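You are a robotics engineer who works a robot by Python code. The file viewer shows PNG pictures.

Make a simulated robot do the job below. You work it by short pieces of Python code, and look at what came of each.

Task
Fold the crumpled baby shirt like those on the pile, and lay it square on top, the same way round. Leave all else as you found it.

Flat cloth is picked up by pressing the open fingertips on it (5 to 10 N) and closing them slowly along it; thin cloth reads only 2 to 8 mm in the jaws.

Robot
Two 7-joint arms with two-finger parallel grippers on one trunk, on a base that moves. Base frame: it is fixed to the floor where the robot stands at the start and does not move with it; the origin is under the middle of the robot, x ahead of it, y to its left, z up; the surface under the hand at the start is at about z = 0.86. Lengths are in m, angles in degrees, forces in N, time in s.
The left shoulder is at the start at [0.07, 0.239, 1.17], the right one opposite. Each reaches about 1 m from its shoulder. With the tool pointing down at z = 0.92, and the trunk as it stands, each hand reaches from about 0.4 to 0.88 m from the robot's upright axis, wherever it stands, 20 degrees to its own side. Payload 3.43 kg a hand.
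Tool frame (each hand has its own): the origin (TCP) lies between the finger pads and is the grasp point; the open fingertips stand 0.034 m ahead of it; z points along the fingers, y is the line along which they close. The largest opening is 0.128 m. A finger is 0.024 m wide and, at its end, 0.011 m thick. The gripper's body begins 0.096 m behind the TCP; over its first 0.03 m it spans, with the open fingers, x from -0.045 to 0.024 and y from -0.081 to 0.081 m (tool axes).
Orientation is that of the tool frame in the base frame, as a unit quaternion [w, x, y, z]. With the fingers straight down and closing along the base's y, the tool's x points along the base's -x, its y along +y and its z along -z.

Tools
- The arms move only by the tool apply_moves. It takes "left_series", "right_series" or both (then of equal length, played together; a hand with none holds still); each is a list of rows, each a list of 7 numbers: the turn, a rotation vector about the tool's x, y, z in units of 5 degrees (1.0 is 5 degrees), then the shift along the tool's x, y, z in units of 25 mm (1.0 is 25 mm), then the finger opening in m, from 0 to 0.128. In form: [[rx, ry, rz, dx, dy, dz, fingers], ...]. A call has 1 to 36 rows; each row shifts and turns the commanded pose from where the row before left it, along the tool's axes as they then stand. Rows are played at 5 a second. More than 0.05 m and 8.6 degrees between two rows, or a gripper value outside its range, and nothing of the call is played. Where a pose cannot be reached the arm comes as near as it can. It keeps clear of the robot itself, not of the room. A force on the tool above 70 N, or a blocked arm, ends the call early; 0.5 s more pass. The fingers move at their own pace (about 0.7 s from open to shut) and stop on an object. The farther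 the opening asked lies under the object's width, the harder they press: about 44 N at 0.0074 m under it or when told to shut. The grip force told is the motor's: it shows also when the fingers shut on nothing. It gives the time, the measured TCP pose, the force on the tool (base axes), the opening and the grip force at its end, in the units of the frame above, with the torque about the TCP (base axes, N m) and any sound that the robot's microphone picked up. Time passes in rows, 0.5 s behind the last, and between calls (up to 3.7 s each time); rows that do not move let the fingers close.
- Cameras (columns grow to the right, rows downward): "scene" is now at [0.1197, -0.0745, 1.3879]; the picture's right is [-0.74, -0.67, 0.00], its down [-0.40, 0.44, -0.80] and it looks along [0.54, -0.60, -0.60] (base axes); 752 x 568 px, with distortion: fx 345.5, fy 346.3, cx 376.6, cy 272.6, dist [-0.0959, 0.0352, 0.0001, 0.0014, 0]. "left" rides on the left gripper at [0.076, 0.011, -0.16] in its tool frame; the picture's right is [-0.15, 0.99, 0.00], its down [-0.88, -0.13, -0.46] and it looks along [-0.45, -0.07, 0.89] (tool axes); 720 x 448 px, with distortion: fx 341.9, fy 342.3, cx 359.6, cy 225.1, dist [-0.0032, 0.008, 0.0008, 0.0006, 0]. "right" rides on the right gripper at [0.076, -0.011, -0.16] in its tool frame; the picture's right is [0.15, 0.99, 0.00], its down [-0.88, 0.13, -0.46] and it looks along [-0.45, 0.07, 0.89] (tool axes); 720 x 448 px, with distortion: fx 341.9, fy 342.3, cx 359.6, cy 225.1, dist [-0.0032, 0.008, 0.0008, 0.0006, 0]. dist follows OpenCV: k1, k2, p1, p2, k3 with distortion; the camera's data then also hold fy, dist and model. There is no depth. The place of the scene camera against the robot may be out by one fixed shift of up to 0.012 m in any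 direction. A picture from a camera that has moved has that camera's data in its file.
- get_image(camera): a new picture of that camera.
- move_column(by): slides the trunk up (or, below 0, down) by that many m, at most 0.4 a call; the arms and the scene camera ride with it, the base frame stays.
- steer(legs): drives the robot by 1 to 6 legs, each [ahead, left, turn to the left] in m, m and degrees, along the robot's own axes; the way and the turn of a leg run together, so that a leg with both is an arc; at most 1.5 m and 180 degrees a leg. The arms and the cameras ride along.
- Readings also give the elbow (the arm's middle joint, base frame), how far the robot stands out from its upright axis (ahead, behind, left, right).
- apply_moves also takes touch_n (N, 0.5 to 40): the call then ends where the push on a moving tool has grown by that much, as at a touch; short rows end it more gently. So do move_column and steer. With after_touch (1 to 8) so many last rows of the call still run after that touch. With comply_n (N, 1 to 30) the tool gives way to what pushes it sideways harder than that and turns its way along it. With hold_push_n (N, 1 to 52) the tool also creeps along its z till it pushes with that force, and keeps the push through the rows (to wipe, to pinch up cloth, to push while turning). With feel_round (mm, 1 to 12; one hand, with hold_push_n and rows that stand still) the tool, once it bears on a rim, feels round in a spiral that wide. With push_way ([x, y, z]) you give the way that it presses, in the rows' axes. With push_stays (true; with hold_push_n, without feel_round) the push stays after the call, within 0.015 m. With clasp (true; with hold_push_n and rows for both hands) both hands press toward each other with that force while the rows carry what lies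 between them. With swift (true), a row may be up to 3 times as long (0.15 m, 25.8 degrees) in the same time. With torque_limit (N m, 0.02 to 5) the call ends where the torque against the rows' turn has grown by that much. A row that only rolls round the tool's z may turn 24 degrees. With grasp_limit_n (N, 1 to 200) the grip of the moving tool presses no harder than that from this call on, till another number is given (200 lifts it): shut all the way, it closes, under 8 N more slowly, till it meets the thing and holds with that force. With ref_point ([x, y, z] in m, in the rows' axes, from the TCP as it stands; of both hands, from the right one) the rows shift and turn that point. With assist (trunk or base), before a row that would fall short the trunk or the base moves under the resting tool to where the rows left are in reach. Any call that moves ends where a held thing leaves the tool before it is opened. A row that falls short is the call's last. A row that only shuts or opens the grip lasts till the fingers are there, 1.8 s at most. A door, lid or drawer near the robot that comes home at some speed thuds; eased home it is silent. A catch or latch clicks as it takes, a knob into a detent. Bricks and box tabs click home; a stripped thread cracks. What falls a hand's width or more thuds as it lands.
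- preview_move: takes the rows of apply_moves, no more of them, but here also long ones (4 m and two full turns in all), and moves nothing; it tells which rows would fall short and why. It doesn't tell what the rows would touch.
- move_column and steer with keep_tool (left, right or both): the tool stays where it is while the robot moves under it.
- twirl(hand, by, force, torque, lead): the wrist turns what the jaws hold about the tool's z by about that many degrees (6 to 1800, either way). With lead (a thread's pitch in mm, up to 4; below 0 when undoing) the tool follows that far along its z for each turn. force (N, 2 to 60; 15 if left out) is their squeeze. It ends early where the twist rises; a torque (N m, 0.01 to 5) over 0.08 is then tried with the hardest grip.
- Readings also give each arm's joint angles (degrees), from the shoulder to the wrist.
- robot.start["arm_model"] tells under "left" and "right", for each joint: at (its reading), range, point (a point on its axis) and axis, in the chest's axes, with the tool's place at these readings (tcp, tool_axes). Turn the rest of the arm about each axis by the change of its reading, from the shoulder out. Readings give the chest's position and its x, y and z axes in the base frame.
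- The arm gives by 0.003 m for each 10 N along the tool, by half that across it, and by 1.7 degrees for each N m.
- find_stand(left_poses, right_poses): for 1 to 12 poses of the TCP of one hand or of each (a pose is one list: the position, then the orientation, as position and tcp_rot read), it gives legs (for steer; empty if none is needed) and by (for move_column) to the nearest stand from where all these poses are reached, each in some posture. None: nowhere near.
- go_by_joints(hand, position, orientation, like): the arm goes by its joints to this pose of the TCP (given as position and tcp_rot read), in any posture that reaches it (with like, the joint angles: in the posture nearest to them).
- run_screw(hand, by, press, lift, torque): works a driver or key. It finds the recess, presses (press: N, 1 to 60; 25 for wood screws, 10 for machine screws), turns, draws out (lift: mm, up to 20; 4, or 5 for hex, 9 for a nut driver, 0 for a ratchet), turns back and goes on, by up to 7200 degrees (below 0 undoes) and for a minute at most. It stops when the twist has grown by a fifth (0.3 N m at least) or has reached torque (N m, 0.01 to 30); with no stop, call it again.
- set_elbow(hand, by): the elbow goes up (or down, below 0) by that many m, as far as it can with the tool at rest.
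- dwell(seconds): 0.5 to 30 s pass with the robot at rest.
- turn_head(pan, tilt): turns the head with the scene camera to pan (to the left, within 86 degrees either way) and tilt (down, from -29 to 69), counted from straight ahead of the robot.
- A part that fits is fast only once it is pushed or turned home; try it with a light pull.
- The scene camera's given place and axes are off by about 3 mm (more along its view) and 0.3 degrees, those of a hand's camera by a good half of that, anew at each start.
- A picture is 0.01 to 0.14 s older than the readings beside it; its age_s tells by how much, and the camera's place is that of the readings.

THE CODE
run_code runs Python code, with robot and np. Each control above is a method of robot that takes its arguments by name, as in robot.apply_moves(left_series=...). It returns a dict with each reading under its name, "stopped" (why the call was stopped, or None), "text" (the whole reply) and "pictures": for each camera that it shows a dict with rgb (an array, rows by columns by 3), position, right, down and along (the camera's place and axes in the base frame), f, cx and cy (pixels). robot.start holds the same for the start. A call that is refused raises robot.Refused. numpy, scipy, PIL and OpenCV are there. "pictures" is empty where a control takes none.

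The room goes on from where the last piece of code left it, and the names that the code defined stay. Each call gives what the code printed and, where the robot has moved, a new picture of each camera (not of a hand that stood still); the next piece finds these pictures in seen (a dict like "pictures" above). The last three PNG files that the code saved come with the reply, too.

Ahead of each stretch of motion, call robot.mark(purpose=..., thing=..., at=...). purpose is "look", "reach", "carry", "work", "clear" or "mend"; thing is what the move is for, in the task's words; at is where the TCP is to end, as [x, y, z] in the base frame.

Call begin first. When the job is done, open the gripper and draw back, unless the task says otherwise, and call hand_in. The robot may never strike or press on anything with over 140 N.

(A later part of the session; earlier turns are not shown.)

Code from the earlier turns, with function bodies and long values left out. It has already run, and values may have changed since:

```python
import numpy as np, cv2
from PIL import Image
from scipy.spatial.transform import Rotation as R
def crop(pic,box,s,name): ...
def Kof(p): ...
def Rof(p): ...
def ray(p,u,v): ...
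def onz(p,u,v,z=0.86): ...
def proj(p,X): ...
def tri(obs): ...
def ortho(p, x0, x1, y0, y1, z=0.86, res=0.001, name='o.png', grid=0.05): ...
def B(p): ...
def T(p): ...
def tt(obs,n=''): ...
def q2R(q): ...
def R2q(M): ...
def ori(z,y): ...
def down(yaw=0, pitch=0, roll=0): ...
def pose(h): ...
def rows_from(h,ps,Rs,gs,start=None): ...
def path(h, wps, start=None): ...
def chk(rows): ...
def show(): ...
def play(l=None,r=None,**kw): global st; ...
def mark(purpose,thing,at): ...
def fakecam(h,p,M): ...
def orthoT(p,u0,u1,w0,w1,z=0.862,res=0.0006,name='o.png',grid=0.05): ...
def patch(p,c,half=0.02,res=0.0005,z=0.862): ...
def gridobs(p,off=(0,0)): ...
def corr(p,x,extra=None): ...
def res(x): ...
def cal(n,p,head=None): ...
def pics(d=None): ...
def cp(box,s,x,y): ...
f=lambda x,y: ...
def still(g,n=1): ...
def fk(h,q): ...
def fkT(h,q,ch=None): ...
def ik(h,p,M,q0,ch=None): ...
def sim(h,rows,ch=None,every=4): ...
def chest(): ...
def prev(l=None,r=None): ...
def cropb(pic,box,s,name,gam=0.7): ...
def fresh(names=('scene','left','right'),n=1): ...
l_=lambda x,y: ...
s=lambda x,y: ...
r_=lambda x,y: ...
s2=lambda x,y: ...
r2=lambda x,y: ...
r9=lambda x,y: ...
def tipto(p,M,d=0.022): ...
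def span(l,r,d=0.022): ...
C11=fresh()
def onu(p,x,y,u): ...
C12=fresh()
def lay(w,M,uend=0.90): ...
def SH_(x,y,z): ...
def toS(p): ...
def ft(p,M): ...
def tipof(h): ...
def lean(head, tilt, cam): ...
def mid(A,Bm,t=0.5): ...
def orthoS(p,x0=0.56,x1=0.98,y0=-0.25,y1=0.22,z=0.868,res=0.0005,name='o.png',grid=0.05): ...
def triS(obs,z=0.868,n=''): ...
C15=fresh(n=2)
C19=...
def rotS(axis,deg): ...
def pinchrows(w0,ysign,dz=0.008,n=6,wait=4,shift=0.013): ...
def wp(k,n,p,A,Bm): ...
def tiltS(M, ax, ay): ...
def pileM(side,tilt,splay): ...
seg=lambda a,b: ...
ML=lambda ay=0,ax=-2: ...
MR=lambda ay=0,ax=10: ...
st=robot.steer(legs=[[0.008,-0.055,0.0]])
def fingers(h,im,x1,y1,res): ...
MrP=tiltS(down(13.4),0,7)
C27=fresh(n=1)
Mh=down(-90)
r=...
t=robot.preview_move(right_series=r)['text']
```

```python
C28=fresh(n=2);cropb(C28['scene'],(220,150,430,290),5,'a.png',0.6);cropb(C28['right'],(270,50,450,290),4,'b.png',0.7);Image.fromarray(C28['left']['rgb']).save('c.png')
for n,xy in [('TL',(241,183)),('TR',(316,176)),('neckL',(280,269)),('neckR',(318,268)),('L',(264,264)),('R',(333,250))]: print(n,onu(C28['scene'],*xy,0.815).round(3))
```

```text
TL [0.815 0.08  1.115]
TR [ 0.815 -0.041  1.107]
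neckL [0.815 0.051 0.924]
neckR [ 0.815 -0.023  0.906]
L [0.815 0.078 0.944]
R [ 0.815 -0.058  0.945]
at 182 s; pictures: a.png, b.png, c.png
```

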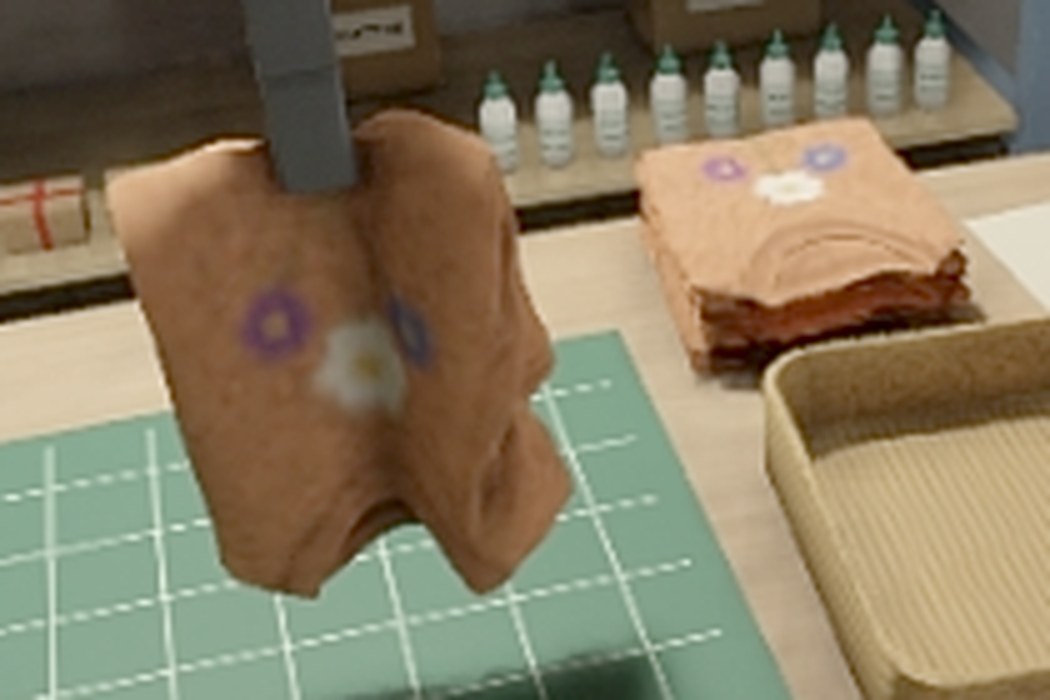

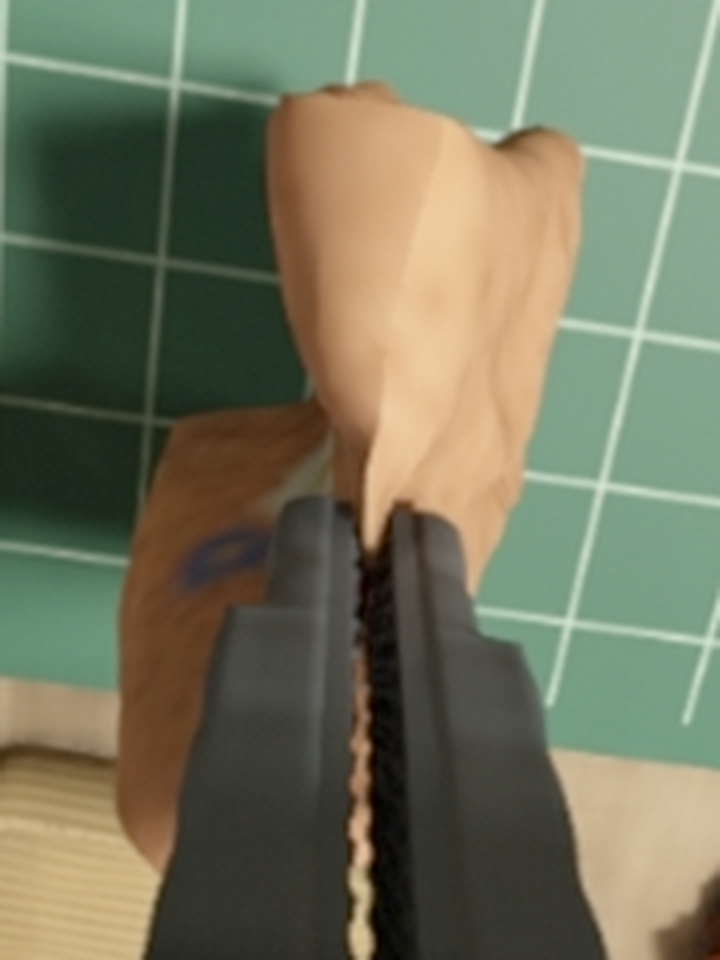

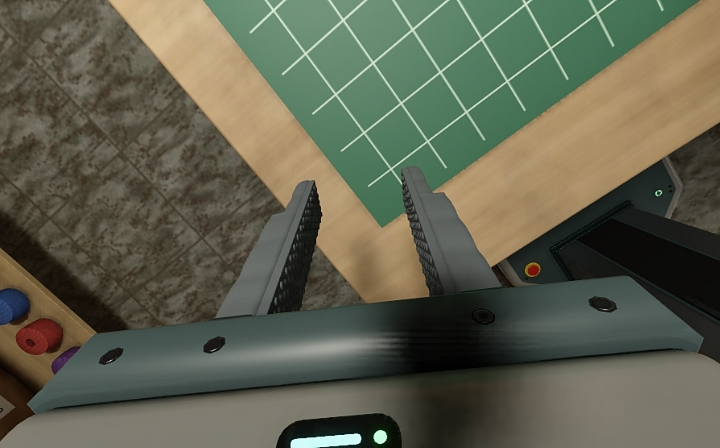

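```python
bx=tt([(C11['left'],571,198),(C15['left'],617,232),(C19['left'],604,186)],'box corner')
ims=[Image.fromarray((255*(c['left']['rgb']/255.)**0.55).astype(np.uint8)) for c in (C11,C12,C15,C19)]
o=Image.new('RGB',(1440,896))
for k,i in enumerate(ims): o.paste(i,((k%2)*720,(k//2)*448))
o.save('a.png')
orthoT(C12['left'],-0.4,0.6,-0.4,0.9,z=float(bx[2]),res=0.0013,name='b.png',grid=0.1)
c0,A0=chest()
for th_,wb in ((40,-0.10),(50,-0.10),(50,0.0),(60,-0.08)):
    Rz=R.from_euler('z',th_,degrees=True).as_matrix();ch=(np.array([0.13,wb,c0[2]]),Rz@A0);q=st['right_joint angles'];print(th_,wb)
    for u,z,tl in ((0.82,1.10,0),(0.99,1.08,0),(1.13,0.935,6),(1.13,0.935,12),(1.155,0.94,15)):
        M=rotS([0,-1,0],tl)@down(-90);q,e=ik('right',ft((u,0.02 if u<0.9 else -0.238,z),M),M,q,ch);print('  ',u,tl,q.round(0),round(e,1),fkT('right',q,ch)[2][3].round(2))
```

```text
box corner [-0.2     0.5964  0.0148] [0.0008 0.0038 0.0044]
40 -0.1
   0.82 0 [ 131.   46. -123.   91.  -63.   88.  -14.] 0.0 [ 0.71 -0.3   1.36]
   0.99 0 [ 132.   63. -129.   65.  -73.   97.  -53.] 0.0 [ 0.7  -0.41  1.3 ]
   1.13 6 [  96.   43. -120.   10.  -64.   84.  -85.] 1.3 [ 0.76 -0.24  1.19]
   1.13 12 [ 105.   55. -124.   40.  -72.   72.  -68.] 0.0 [ 0.75 -0.33  1.22]
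   1.155 15 [ 103.   52. -122.   32.  -71.   71.  -72.] 0.0 [ 0.75 -0.31  1.22]
50 -0.1
   0.82 0 [ 136.   61. -122.   98.  -69.   96.   -8.] 0.0 [ 0.74 -0.31  1.32]
   0.99 0 [ 143.   80. -125.   71.  -87.  109.  -51.] 0.0 [ 0.72 -0.41  1.24]
   1.13 6 [ 107.   66. -122.   35.  -75.   81.  -74.] 0.0 [ 0.77 -0.3   1.21]
   1.13 12 [ 113.   73. -122.   50.  -83.   75.  -64.] 0.0 [ 0.76 -0.35  1.21]
   1.155 15 [ 111.   71. -122.   45.  -82.   72.  -67.] 0.0 [ 0.76 -0.33  1.21]
50 0.0
   0.82 0 [ 136.   76. -113.  105.  -74.  108.  -10.] 0.0 [ 0.73 -0.29  1.26]
   0.99 0 [ 164.   86. -138.   67.  -97.  115.  -63.] 0.0 [ 0.7  -0.35  1.21]
   1.13 6 [ 108.   69. -128.   25.  -69.   81.  -87.] 0.0 [ 0.76 -0.23  1.21]
   1.13 12 [ 119.   78. -127.   45.  -82.   76.  -76.] 0.0 [ 0.74 -0.29  1.21]
   1.155 15 [ 115.   75. -127.   38.  -79.   73.  -79.] 0.0 [ 0.75 -0.27  1.21]
60 -0.08
   0.82 0 [ 135.   81. -109.  105.  -76.  113.   -4.] 0.0 [ 0.77 -0.29  1.23]
   0.99 0 [ 68.  99. -43.  73. -94. 115. -55.] 0.0 [ 0.72 -0.39  1.21]
   1.13 6 [  65.   84.  -48.   41. -106.   93.  -75.] 0.0 [ 0.77 -0.29  1.16]
   1.13 12 [ 59.  91. -55.  54. -96.  83. -67.] 0.0 [ 0.75 -0.34  1.18]
   1.155 15 [  62.   88.  -53.   49. -101.   82.  -70.] 0.0 [ 0.76 -0.32  1.17]
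at 182 s; pictures: a.png, b.png
```

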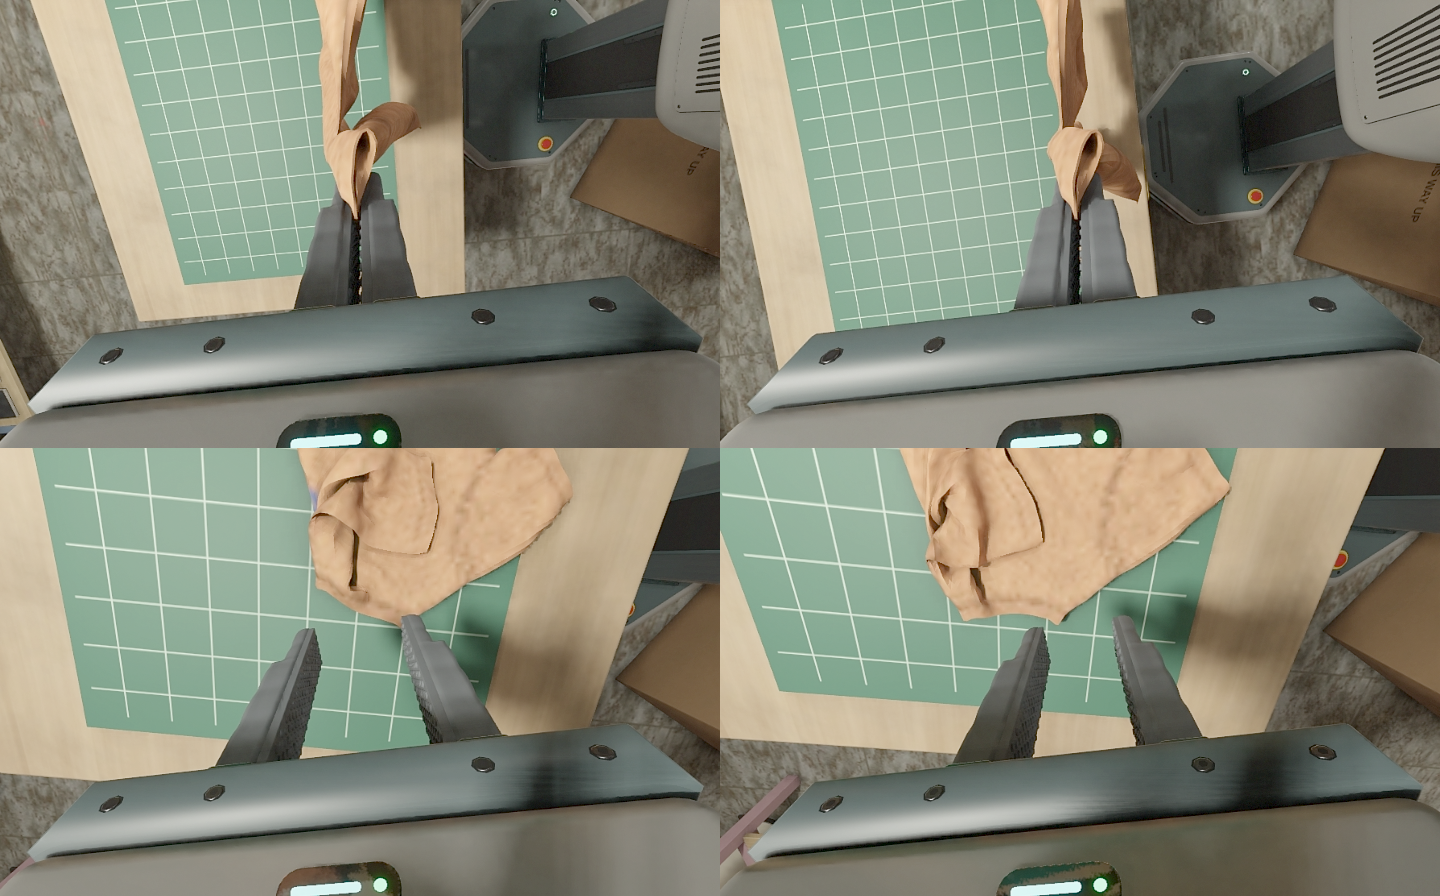

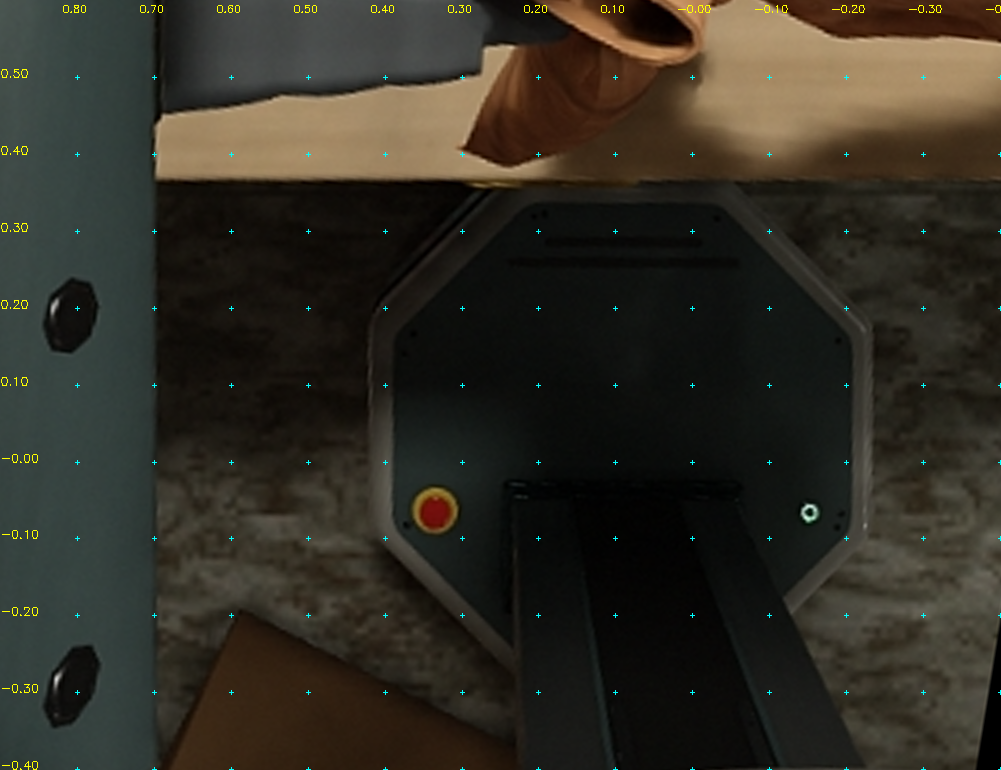

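```python
def leg(d,h0,turn):
    a=np.radians(h0+turn/2);k=np.sinc(np.radians(turn)/2/np.pi)
    v=np.array([[np.cos(a),np.sin(a)],[-np.sin(a),np.cos(a)]])@np.array(d)/k
    return [float(v[0]),float(v[1]),float(turn)]
legs=[leg((-0.018,-0.085),-0.5,27),leg((0.020,-0.06),26.5,18.5)]
print(legs)
mark('carry','folded baby shirt',ft((0.82,0.02,1.10),Mh))
st=robot.steer(legs=legs,keep_tool='both');show();print(T([*st['robot x, y, heading'][:2],0]),st['robot x, y, heading'][2]+24.8);print([x for x in st['text'].split('\n') if not x.startswith(('left_','right_'))])
if not st['stopped']:
    st=robot.turn_head(pan=-50,tilt=36)
```

```text
[[-0.03700091204937785, -0.07950594616337005, 27.0], [-0.018905518370487075, -0.060642518506510194, 18.5]]
left [0.6795 0.4389 1.0799] z [ 0.15 -0.08 -0.99] y [-0.5  -0.87 -0.01] F [ 0.9 -0.3 -1. ] w 0.0504 gf 0.1 q [100.8, 5.3, -86.0, 53.3, -80.4, 91.1, -25.6] el [0.31 0.44 1.25]
right [0.82   0.0181 1.1337] z [ 0.  0. -1.] y [1. 0. 0.] F [0.  0.2 0.3] w 0.0038 gf 42.4 q [138.0, 57.3, -125.8, 100.2, -65.6, 92.1, -9.6] el [ 0.73 -0.31  1.35]
t 189.7 stopped None chest [ 0.14  -0.075  1.17 ]
[ 0.13385413 -0.08036618  0.        ] 45.1
['time: 189.7', 'trunk travel left (down, up): [-0.65, 0.29]', 'robot x, y, heading: [0.0878, -0.1291, 20.3]', 'stands out: [0.815, 0.299, 0.321, 0.673]', 'chest position: [0.0958, -0.1271, 1.1697]', 'chest axes: [[0.9377, 0.3474, -0.0047], [-0.3474, 0.9377, 0.0016], [0.005, 0.0001, 1.0]]', 'head pan, tilt: [-18.0, 41.9]']
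at 191 s; pictures: scene
```

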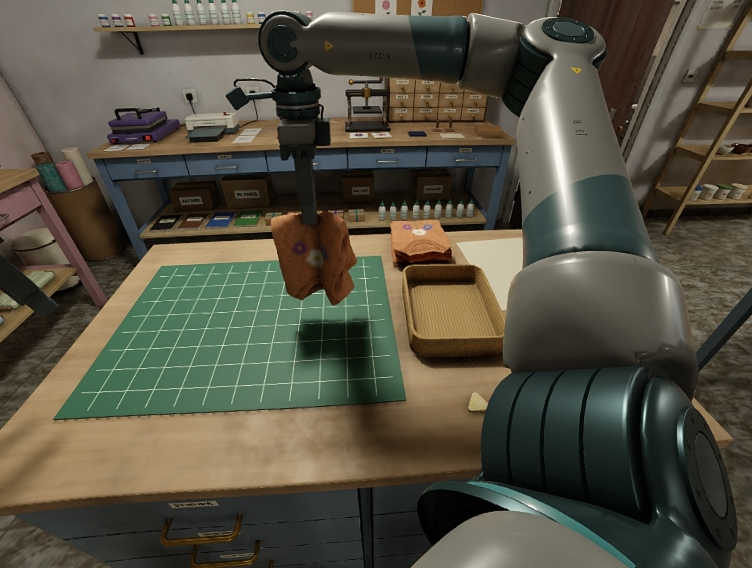

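```python
show()
C29=fresh(('scene','right'),n=2);cropb(C29['scene'],(255,195,470,320),5,'a.png',0.6)
orthoT(C29['scene'],0.92,1.20,-0.36,-0.12,z=0.919,res=0.0003,name='b.png',grid=0.02)
o=gridobs(C29['scene'],(-0.002,-0.0045));print(len(o),o[:,4:].mean(0).round(4))
```

```text
left [0.6814 0.438  1.0809] z [ 0.15 -0.08 -0.99] y [-0.5  -0.87 -0.01] F [0.1 0.4 1.2] w 0.0504 gf 0.1 q [100.8, 5.3, -86.0, 53.3, -80.4, 91.1, -25.6] el [0.31 0.44 1.25]
right [0.8199 0.0177 1.1339] z [ 0.  0. -1.] y [1. 0. 0.] F [-0.3  0.3 -0.1] w 0.0038 gf 42.3 q [138.0, 57.4, -125.8, 100.2, -65.6, 92.1, -9.6] el [ 0.73 -0.31  1.35]
t 191.1 stopped None chest [ 0.14  -0.075  1.17 ]
60 [ 0.0026 -0.0004]
at 191 s; pictures: a.png, b.png
```

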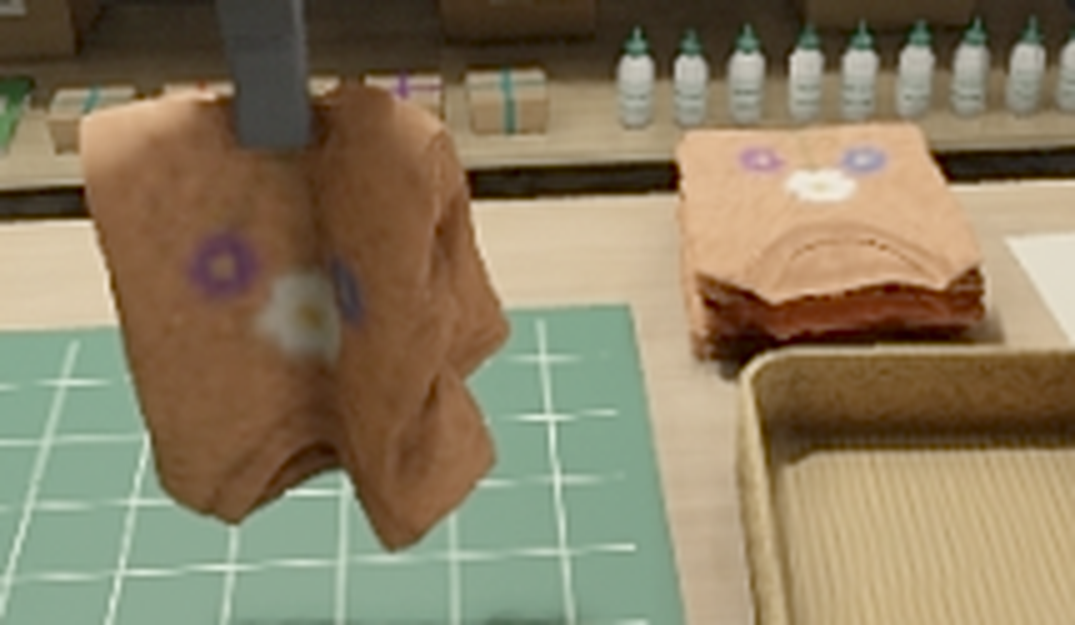

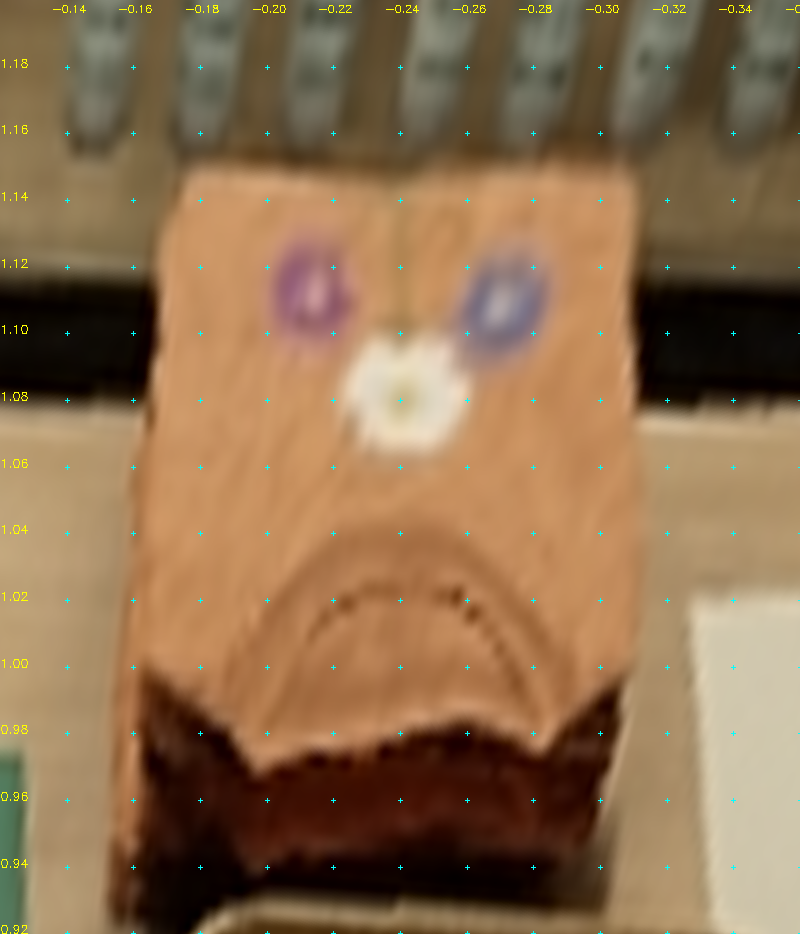

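```python
a=lambda x,y:cp((220,150),5,x,y);b=lambda x,y:cp((255,195),5,x,y)
tp=tipof('right');print(tp)
for n,p,q in [('neckL',(315,595),(235,522)),('neckR',(483,592),(395,550)),('peak',(572,482),(497,457)),('hemR',(553,362),(510,325)),('TL',(108,185),(80,125)),('white',(368,365),(305,315)),('Lcorner',(228,572),(165,490)),('TR',(490,150),(443,135)),('finger',(285,192),(243,147))]:
    X,e=tri([(C28['scene'],*a(*p)),(C29['scene'],*b(*q))]);print(n,(T(X)-tp).round(3),np.round(e,4))
```

```text
[0.81990928 0.01778999 1.09990007]
neckL [-0.025  0.028 -0.158] [0.0015 0.0015]
neckR [-0.037 -0.034 -0.164] [0.0005 0.0005]
peak [-0.021 -0.076 -0.133] [0.0002 0.0002]
hemR [ 0.047 -0.084 -0.121] [0.0024 0.0024]
TL [-0.001  0.064  0.007] [0.0004 0.0004]
white [-0.014 -0.008 -0.069] [0.0008 0.0008]
Lcorner [ 0.003  0.059 -0.161] [0.0008 0.0008]
TR [-0.002 -0.062 -0.002] [0.0008 0.0008]
finger [-0.     0.009 -0.005] [0.0001 0.0001]
at 191 s; pictures: none, as the robot has not moved
```

```python
Mt_=lambda tl:rotS([0,-1,0],tl)@down(-91)
wv=-0.2365
def w_(k,u,z,tl,w=wv): return (k,ft((u,w,z),Mt_(tl)),Mt_(tl),0.0)
r=path('right',[w_(7,0.89,1.125,-3,-0.14),w_(13,0.952,1.105,-8),w_(17,0.972,1.062,-8),w_(21,1.015,1.036,-4),w_(26,1.065,0.995,2)])
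t=robot.preview_move(right_series=r)['text'];print(t,chk(r))
if 'every row' in t:
    mark('carry','folded baby shirt',ft((1.128,wv,0.94),Mt_(8)))
    play(r=r)
    C30=fresh(('scene','right'),n=1);cropb(C30['scene'],(360,160,490,290),7,'a.png',0.7)
```

```text
every row is in reach (np.float64(1.2), np.float64(0.028))
left [0.6814 0.4379 1.081 ] z [ 0.15 -0.08 -0.99] y [-0.5  -0.87 -0.01] F [ 0.1 -0.4 -0.6] w 0.0504 gf 0.1 q [100.8, 5.4, -86.0, 53.5, -80.4, 91.0, -25.6] el [0.31 0.44 1.25]
right [ 1.0614 -0.2353  1.0283] z [ 0.03  0.   -1.  ] y [ 1.   -0.02  0.03] F [-0.2 -0.8  0.4] w 0.0039 gf 42.6 q [122.0, 71.0, -122.9, 57.4, -81.3, 91.5, -60.2] el [ 0.74 -0.37  1.24]
t 196.9 stopped None chest [ 0.14  -0.077  1.17 ]
["right joints allow a turn about the tool's z of: [230.0, -110.0]"]
at 197 s; pictures: scene, right, a.png
```

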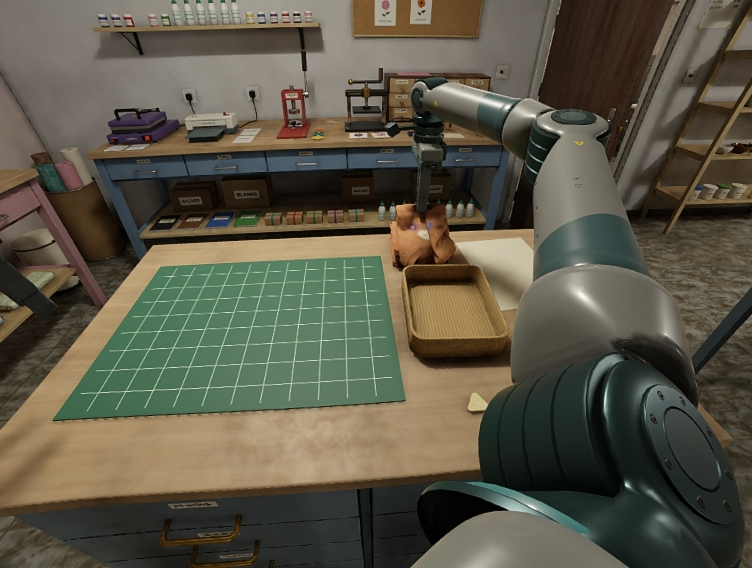

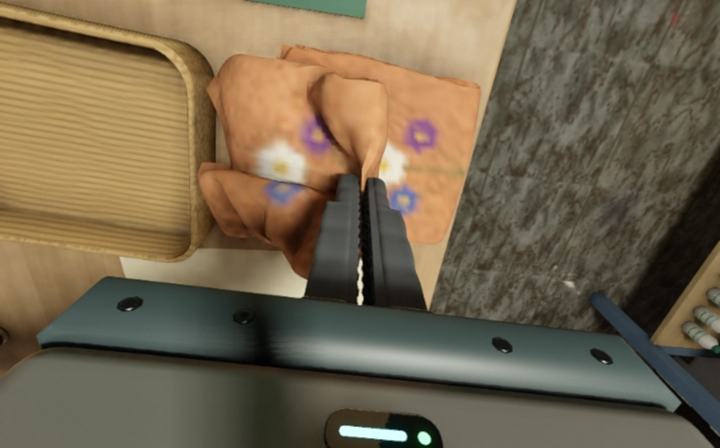

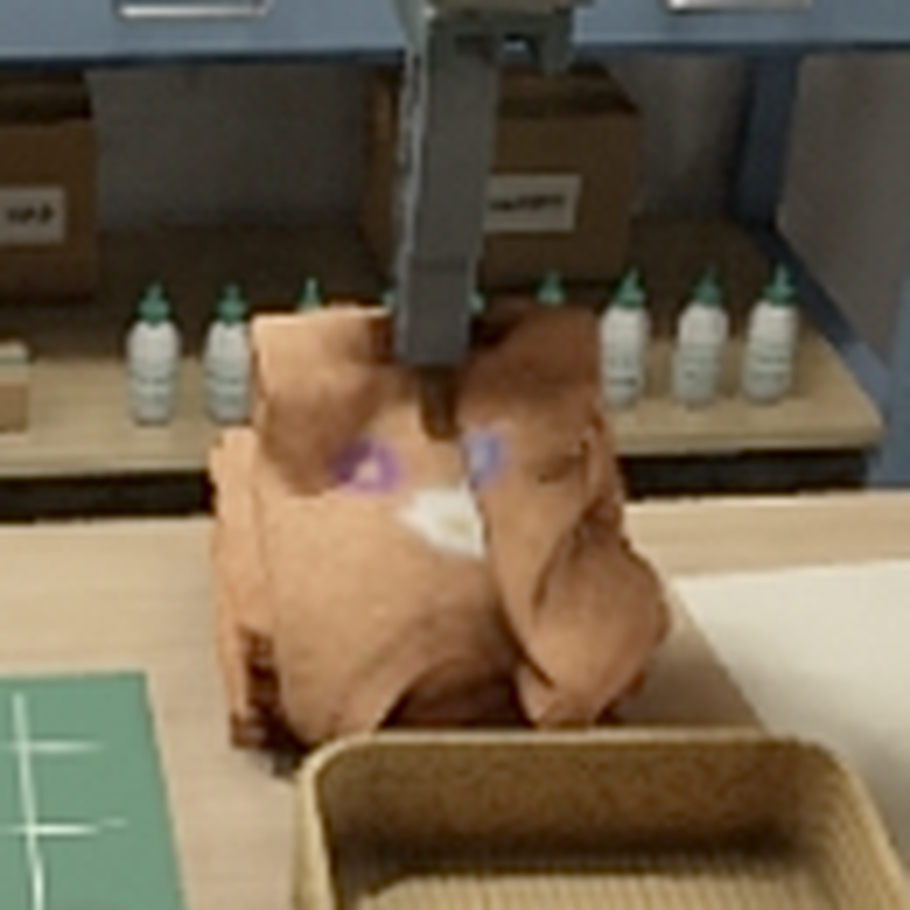

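```python
r=path('right',[w_(6,1.103,0.968,6,-0.2355),w_(11,1.127,0.944,10,-0.235)])
t=robot.preview_move(right_series=r)['text'];print(t,chk(r))
if 'every row' in t:
    play(r=r)
    C31=fresh(('scene','right'),n=1);cropb(C31['scene'],(360,180,490,290),7,'a.png',0.7)
    orthoT(C31['right'],0.92,1.20,-0.36,-0.12,z=0.937,res=0.0003,name='b.png',grid=0.02)
```

```text
every row is in reach (np.float64(0.8), np.float64(0.008))
left [0.6815 0.4379 1.081 ] z [ 0.15 -0.08 -0.99] y [-0.5  -0.87 -0.01] F [-0.2 -0.1 -0.2] w 0.0504 gf 0.1 q [100.8, 5.4, -86.0, 53.5, -80.4, 91.0, -25.6] el [0.31 0.44 1.25]
right [ 1.1224 -0.2331  0.9786] z [ 0.18 -0.   -0.98] y [ 0.98 -0.01  0.18] F [0.8 0.6 0.3] w 0.0039 gf 42.8 q [112.2, 67.9, -121.7, 49.5, -81.0, 77.6, -64.5] el [ 0.76 -0.34  1.23]
t 200.5 stopped None chest [ 0.14  -0.077  1.17 ]
["right joints allow a turn about the tool's z of: [240.0, -100.0]"]
at 201 s; pictures: scene, right, a.png, b.png
```

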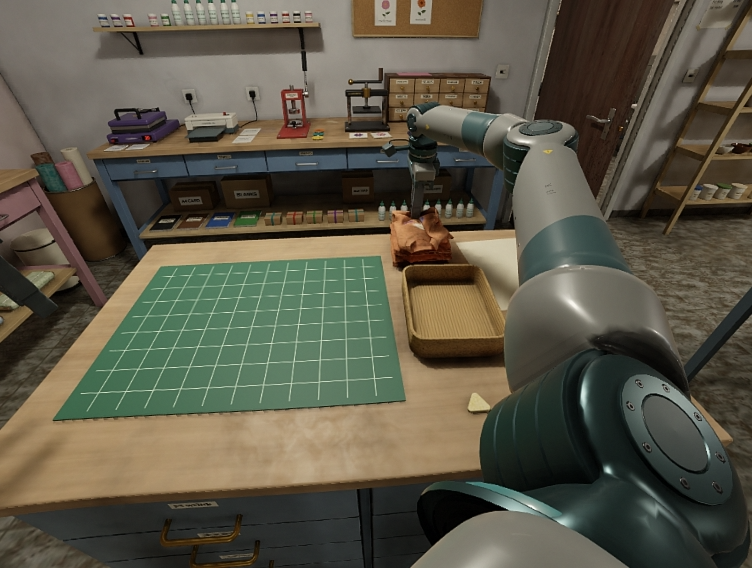

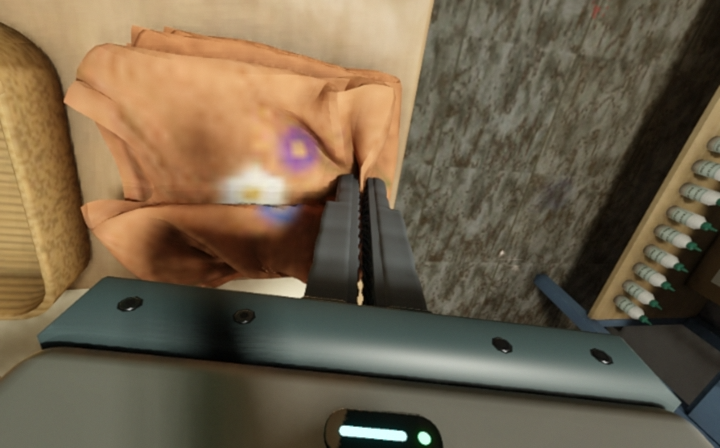

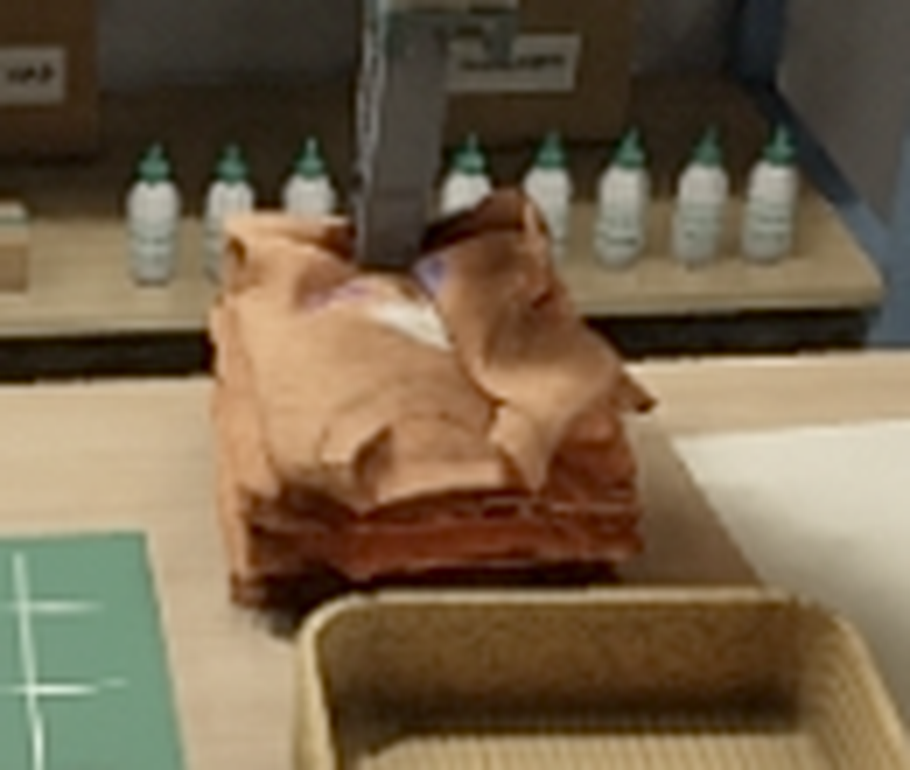

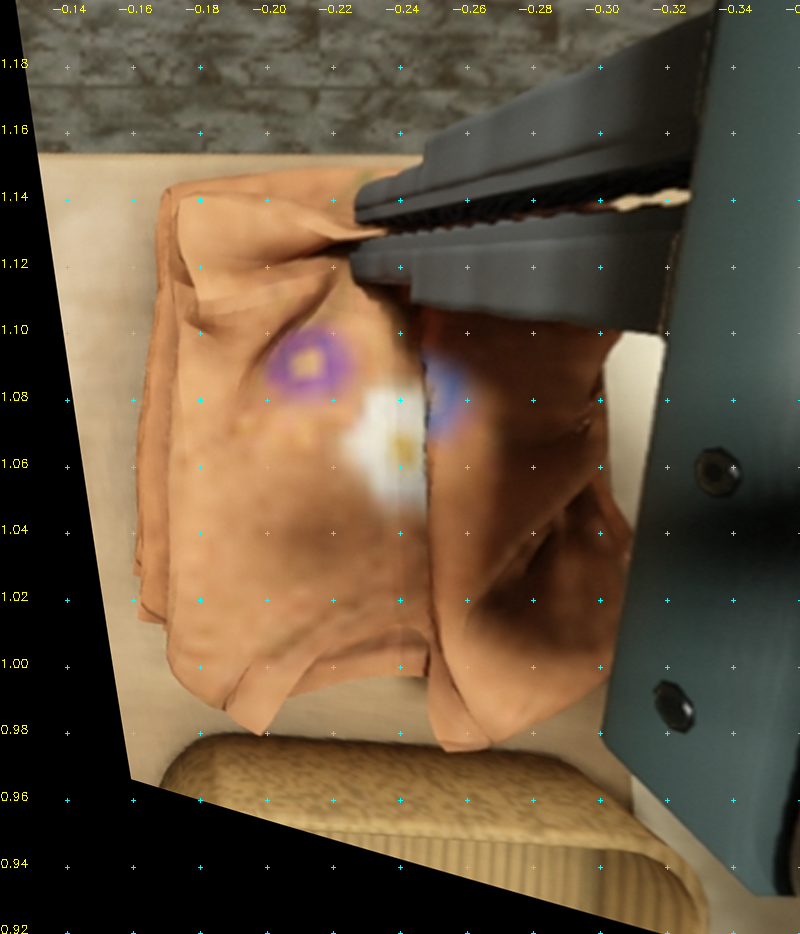

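```python
mark('clear','folded baby shirt',ft((1.07,-0.25,1.04),Mt_(5)))
r=path('right',[(2,ft((1.136,-0.234,0.946),Mt_(11)),Mt_(11),0.02),(5,ft((1.152,-0.234,0.956),Mt_(14)),Mt_(14),0.024),(8,ft((1.15,-0.236,0.995),Mt_(14)),Mt_(14),0.04),(14,ft((1.07,-0.25,1.04),Mt_(5)),Mt_(5),0.09)])
t=robot.preview_move(right_series=r)['text'];print(t,chk(r))
if 'every row' in t:
    play(r=r)
    C32=fresh(('scene','right'),n=2);cropb(C32['scene'],(370,190,480,280),8,'a.png',0.7)
    orthoT(C32['right'],0.92,1.20,-0.36,-0.12,z=0.94,res=0.0003,name='b.png',grid=0.02)
```

```text
every row is in reach (np.float64(1.5), np.float64(0.02))
left [0.6815 0.4383 1.0808] z [ 0.15 -0.08 -0.99] y [-0.5  -0.87 -0.01] F [ 1.  -0.3 -1. ] w 0.0504 gf 0.2 q [100.8, 5.3, -86.0, 53.3, -80.4, 91.1, -25.7] el [0.31 0.44 1.25]
right [ 1.0684 -0.2486  1.0732] z [ 0.09 -0.   -1.  ] y [ 1.   -0.02  0.09] F [-0.2 -0.3 -0.1] w 0.09 gf 0.0 q [128.3, 71.8, -123.2, 58.0, -84.9, 94.2, -60.5] el [ 0.73 -0.38  1.25]
t 203.9 stopped None chest [ 0.14  -0.077  1.17 ]
["right joints allow a turn about the tool's z of: [230.0, -110.0]"]
at 204 s; pictures: scene, right, a.png, b.png
```

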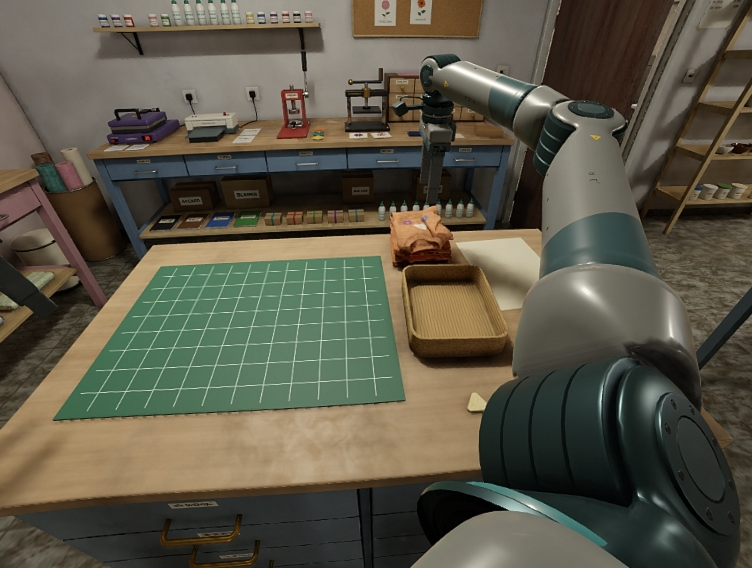

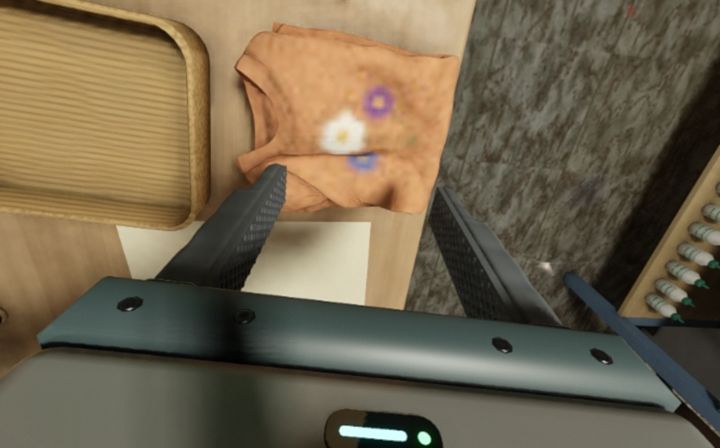

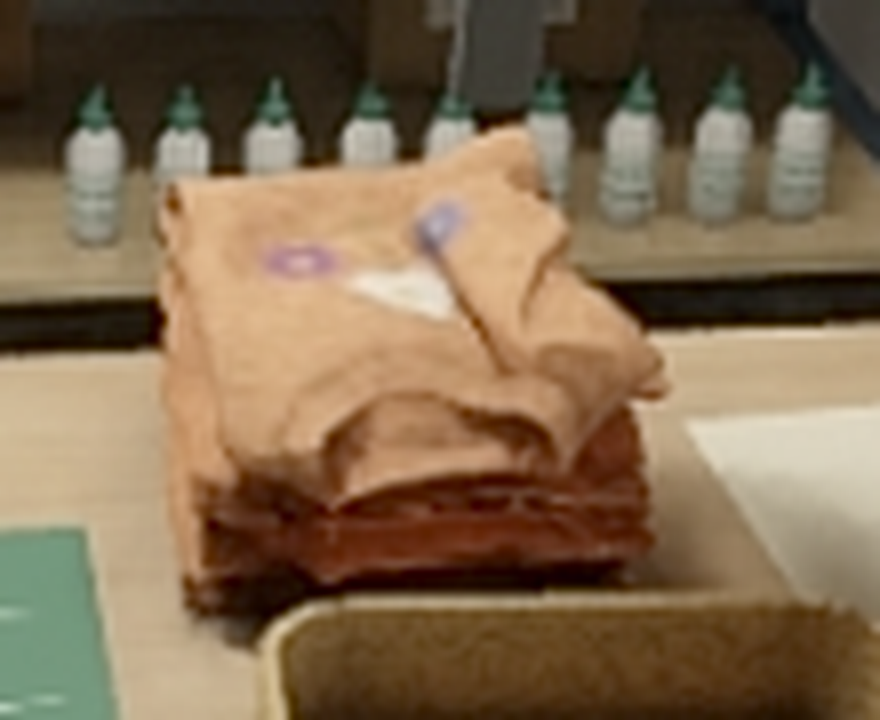

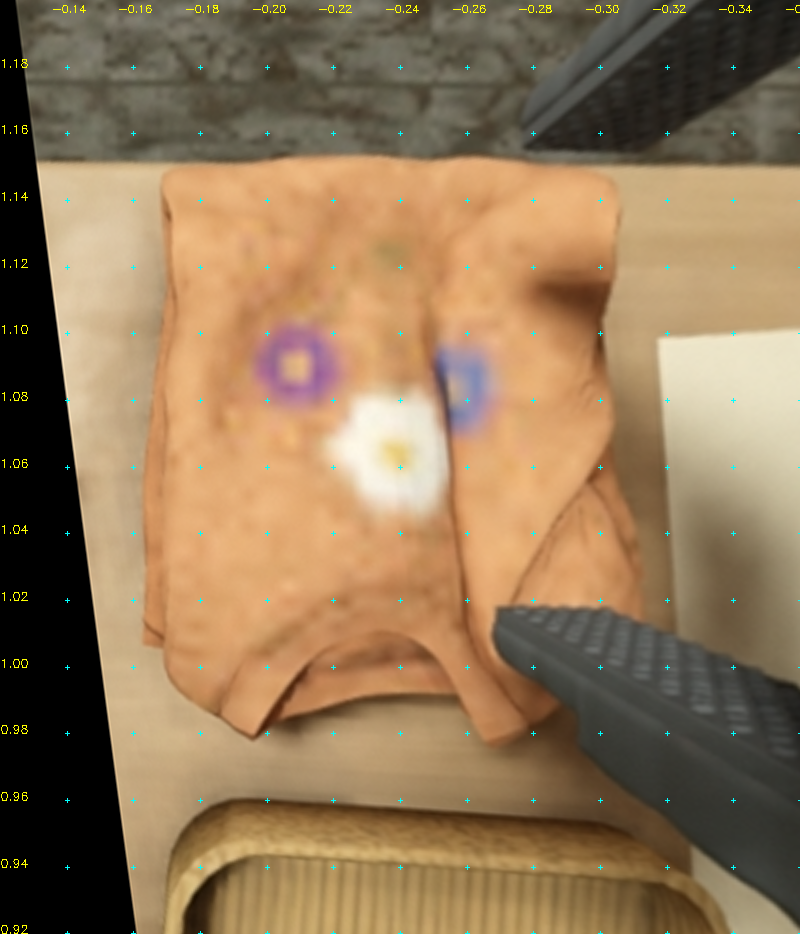

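```python
a=lambda x,y:cp((370,190),8,x,y)
for n,p,q in [('blue',(442,220),(362,160)),('purple',(300,260),(379,101)),('white',(410,292),(344,133)),('neckL',(340,505),(236,68)),('neckR',(565,472),(238,160)),('farR',(520,132),(417,208)),('farL',(172,188),(452,58)),('ridge',(565,235),(357,207))]:
    tt([(C32['scene'],*a(*p)),(C32['right'],*q)],n)
cropb(C32['right'],(220,10,480,230),4,'a.png',0.9)
```

```text
blue [ 1.0798 -0.2531  0.9633] [0.0018 0.0018]
purple [ 1.0898 -0.2087  0.9452] [0.0013 0.0013]
white [ 1.0643 -0.2389  0.9452] [0.0036 0.0036]
neckL [ 0.975  -0.2014  0.9221] [0.0038 0.0038]
neckR [ 0.9756 -0.273   0.9298] [0.002 0.002]
farR [ 1.1316 -0.2899  0.9687] [0.0025 0.0025]
farL [ 1.1403 -0.1716  0.9484] [0.0012 0.0012]
ridge [ 1.0818 -0.297   0.9552] [0.0007 0.0007]
at 204 s; pictures: a.png
```

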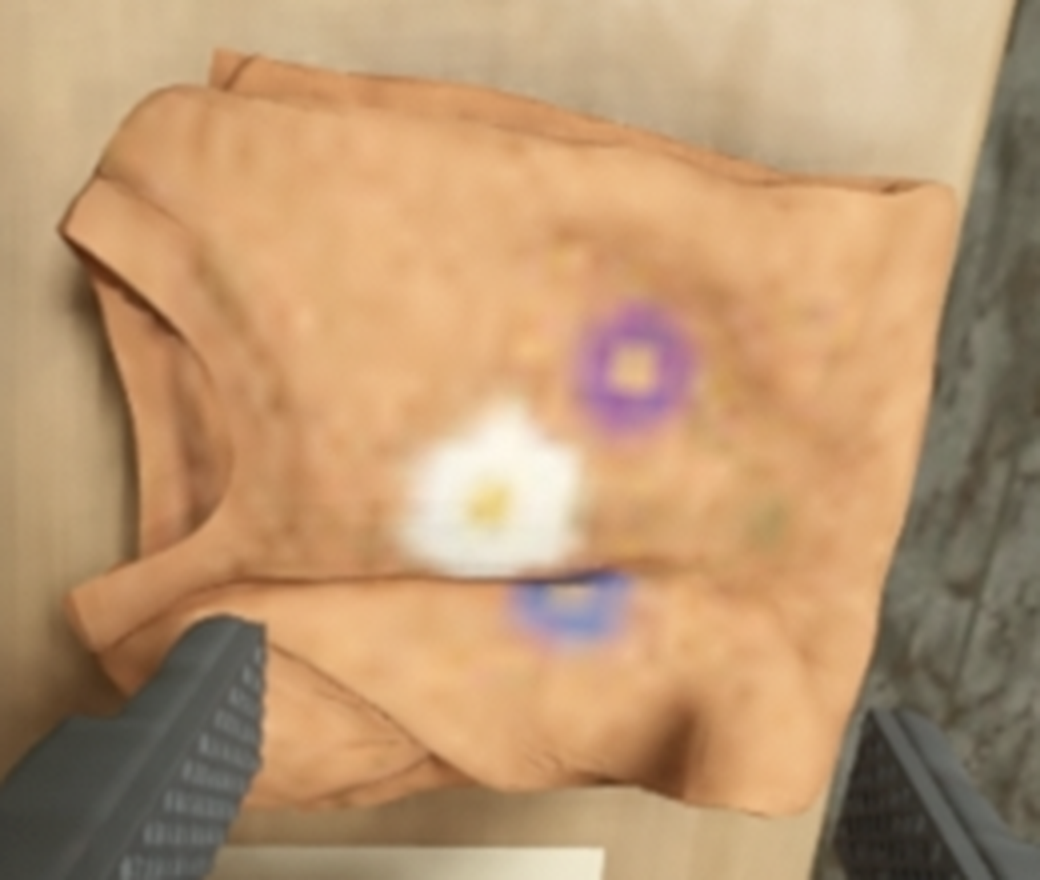

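```python
Mp=Mt_(1)
mark('work','smooth the folded baby shirt',ft((1.084,-0.286,0.932),Mp))
r=path('right',[(5,ft((1.084,-0.268,0.975),Mp),Mp,0.066),(8,ft((1.084,-0.275,0.955),Mp),Mp,0.066),(11,ft((1.084,-0.286,0.944),Mp),Mp,0.066)])
t=robot.preview_move(right_series=r)['text'];print(t,chk(r))
if 'every row' in t:
    play(r=r)
    play(r=[[0,0,0,0,0,0.003/0.025,0.066]]*7,touch_n=3.5)
    print(tipof('right'))
```

```text
every row is in reach (np.float64(0.8), np.float64(0.017))
left [0.6815 0.4379 1.081 ] z [ 0.15 -0.08 -0.99] y [-0.5  -0.87 -0.01] F [ 0.2  0.2 -0.2] w 0.0504 gf 0.0 q [100.8, 5.4, -86.0, 53.4, -80.4, 91.0, -25.6] el [0.31 0.44 1.25]
right [ 1.0816 -0.2873  0.9783] z [ 0.02  0.01 -1.  ] y [ 1.   -0.02  0.02] F [0.  0.1 0. ] w 0.0655 gf 0.1 q [114.8, 72.1, -122.2, 48.7, -78.9, 87.3, -69.4] el [ 0.74 -0.37  1.22]
t 206.6 stopped None chest [ 0.14  -0.077  1.17 ]
["right joints allow a turn about the tool's z of: [240.0, -100.0]"]
left [0.6816 0.4378 1.0806] z [ 0.15 -0.08 -0.99] y [-0.5  -0.87 -0.01] F [-0.3  0.5 -0.3] w 0.0504 gf 0.0 q [100.8, 5.3, -86.0, 53.3, -80.4, 91.1, -25.7] el [0.31 0.44 1.25]
right [ 1.0824 -0.2867  0.9681] z [ 0.01  0.   -1.  ] y [ 1.   -0.02  0.01] F [-0.   0.1  3.2] w 0.0662 gf 0.1 q [113.2, 72.0, -121.8, 48.4, -78.3, 86.3, -69.6] el [ 0.74 -0.37  1.22]
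t 208.3 stopped stopped in row 6 (right hand): the force on the tool changed by as much as was asked; the commanded pose now lies on the row's line, as far along as the tool got chest [ 0.139 -0.077  1.17 ]
["right joints allow a turn about the tool's z of: [240.0, -100.0]", "stopped in row 6 (right hand): the force on the tool changed by as much as was asked; the commanded pose now lies on the row's line, as far along as the tool got"]
[ 1.0828986  -0.28657631  0.93410414]
at 208 s; pictures: scene, right
```

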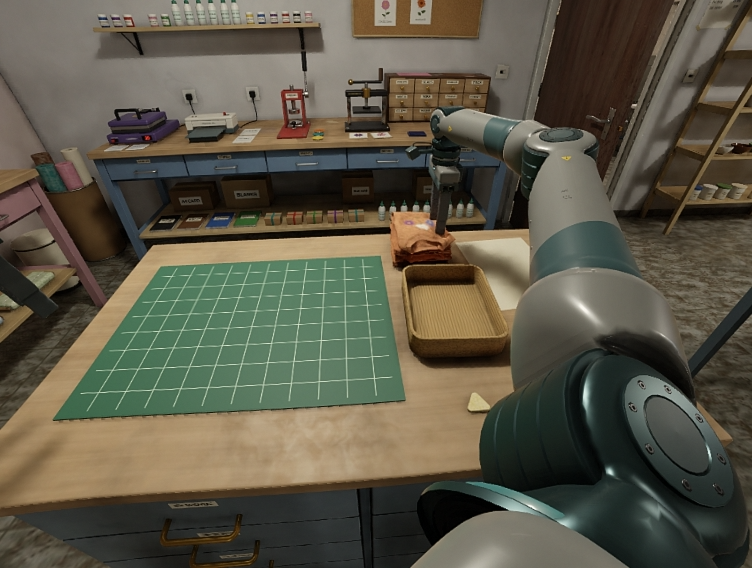

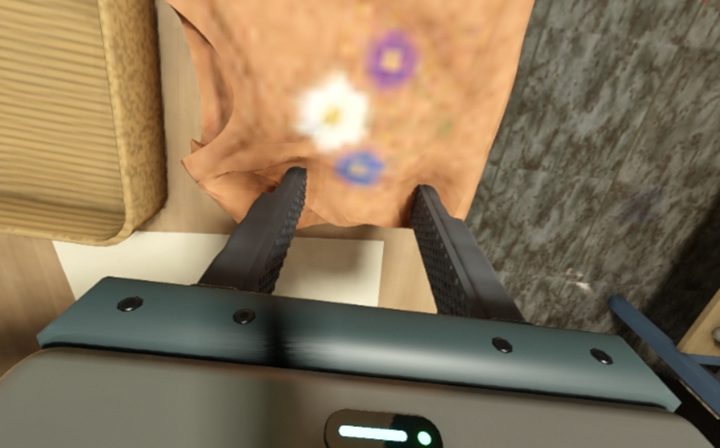

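```python
mark('clear','folded baby shirt',ft((1.06,-0.275,1.05),Mt_(3)))
play(r=path('right',[(4,ft((1.083,-0.287,0.975),Mp),Mp,0.066),(9,ft((1.06,-0.275,1.05),Mt_(3)),Mt_(3),0.128)]))
C33=fresh(('scene','right'),n=2);cropb(C33['scene'],(370,190,480,280),8,'a.png',0.7)
orthoT(C33['right'],0.92,1.20,-0.36,-0.12,z=0.94,res=0.0003,name='b.png',grid=0.02)
```

```text
left [0.6817 0.4378 1.0808] z [ 0.15 -0.08 -0.99] y [-0.5  -0.87 -0.01] F [-0.8 -0.5 -0.5] w 0.0504 gf 0.0 q [100.8, 5.3, -86.0, 53.4, -80.4, 91.0, -25.7] el [0.31 0.45 1.25]
right [ 1.0583 -0.2761  1.0841] z [ 0.05  0.   -1.  ] y [ 1.   -0.02  0.05] F [ 0.3 -0.5  0.4] w 0.1277 gf 0.0 q [127.7, 73.5, -118.2, 56.3, -87.6, 99.5, -63.7] el [ 0.73 -0.39  1.25]
t 210.9 stopped None chest [ 0.14  -0.077  1.17 ]
["right joints allow a turn about the tool's z of: [230.0, -100.0]"]
at 211 s; pictures: scene, right, a.png, b.png
```

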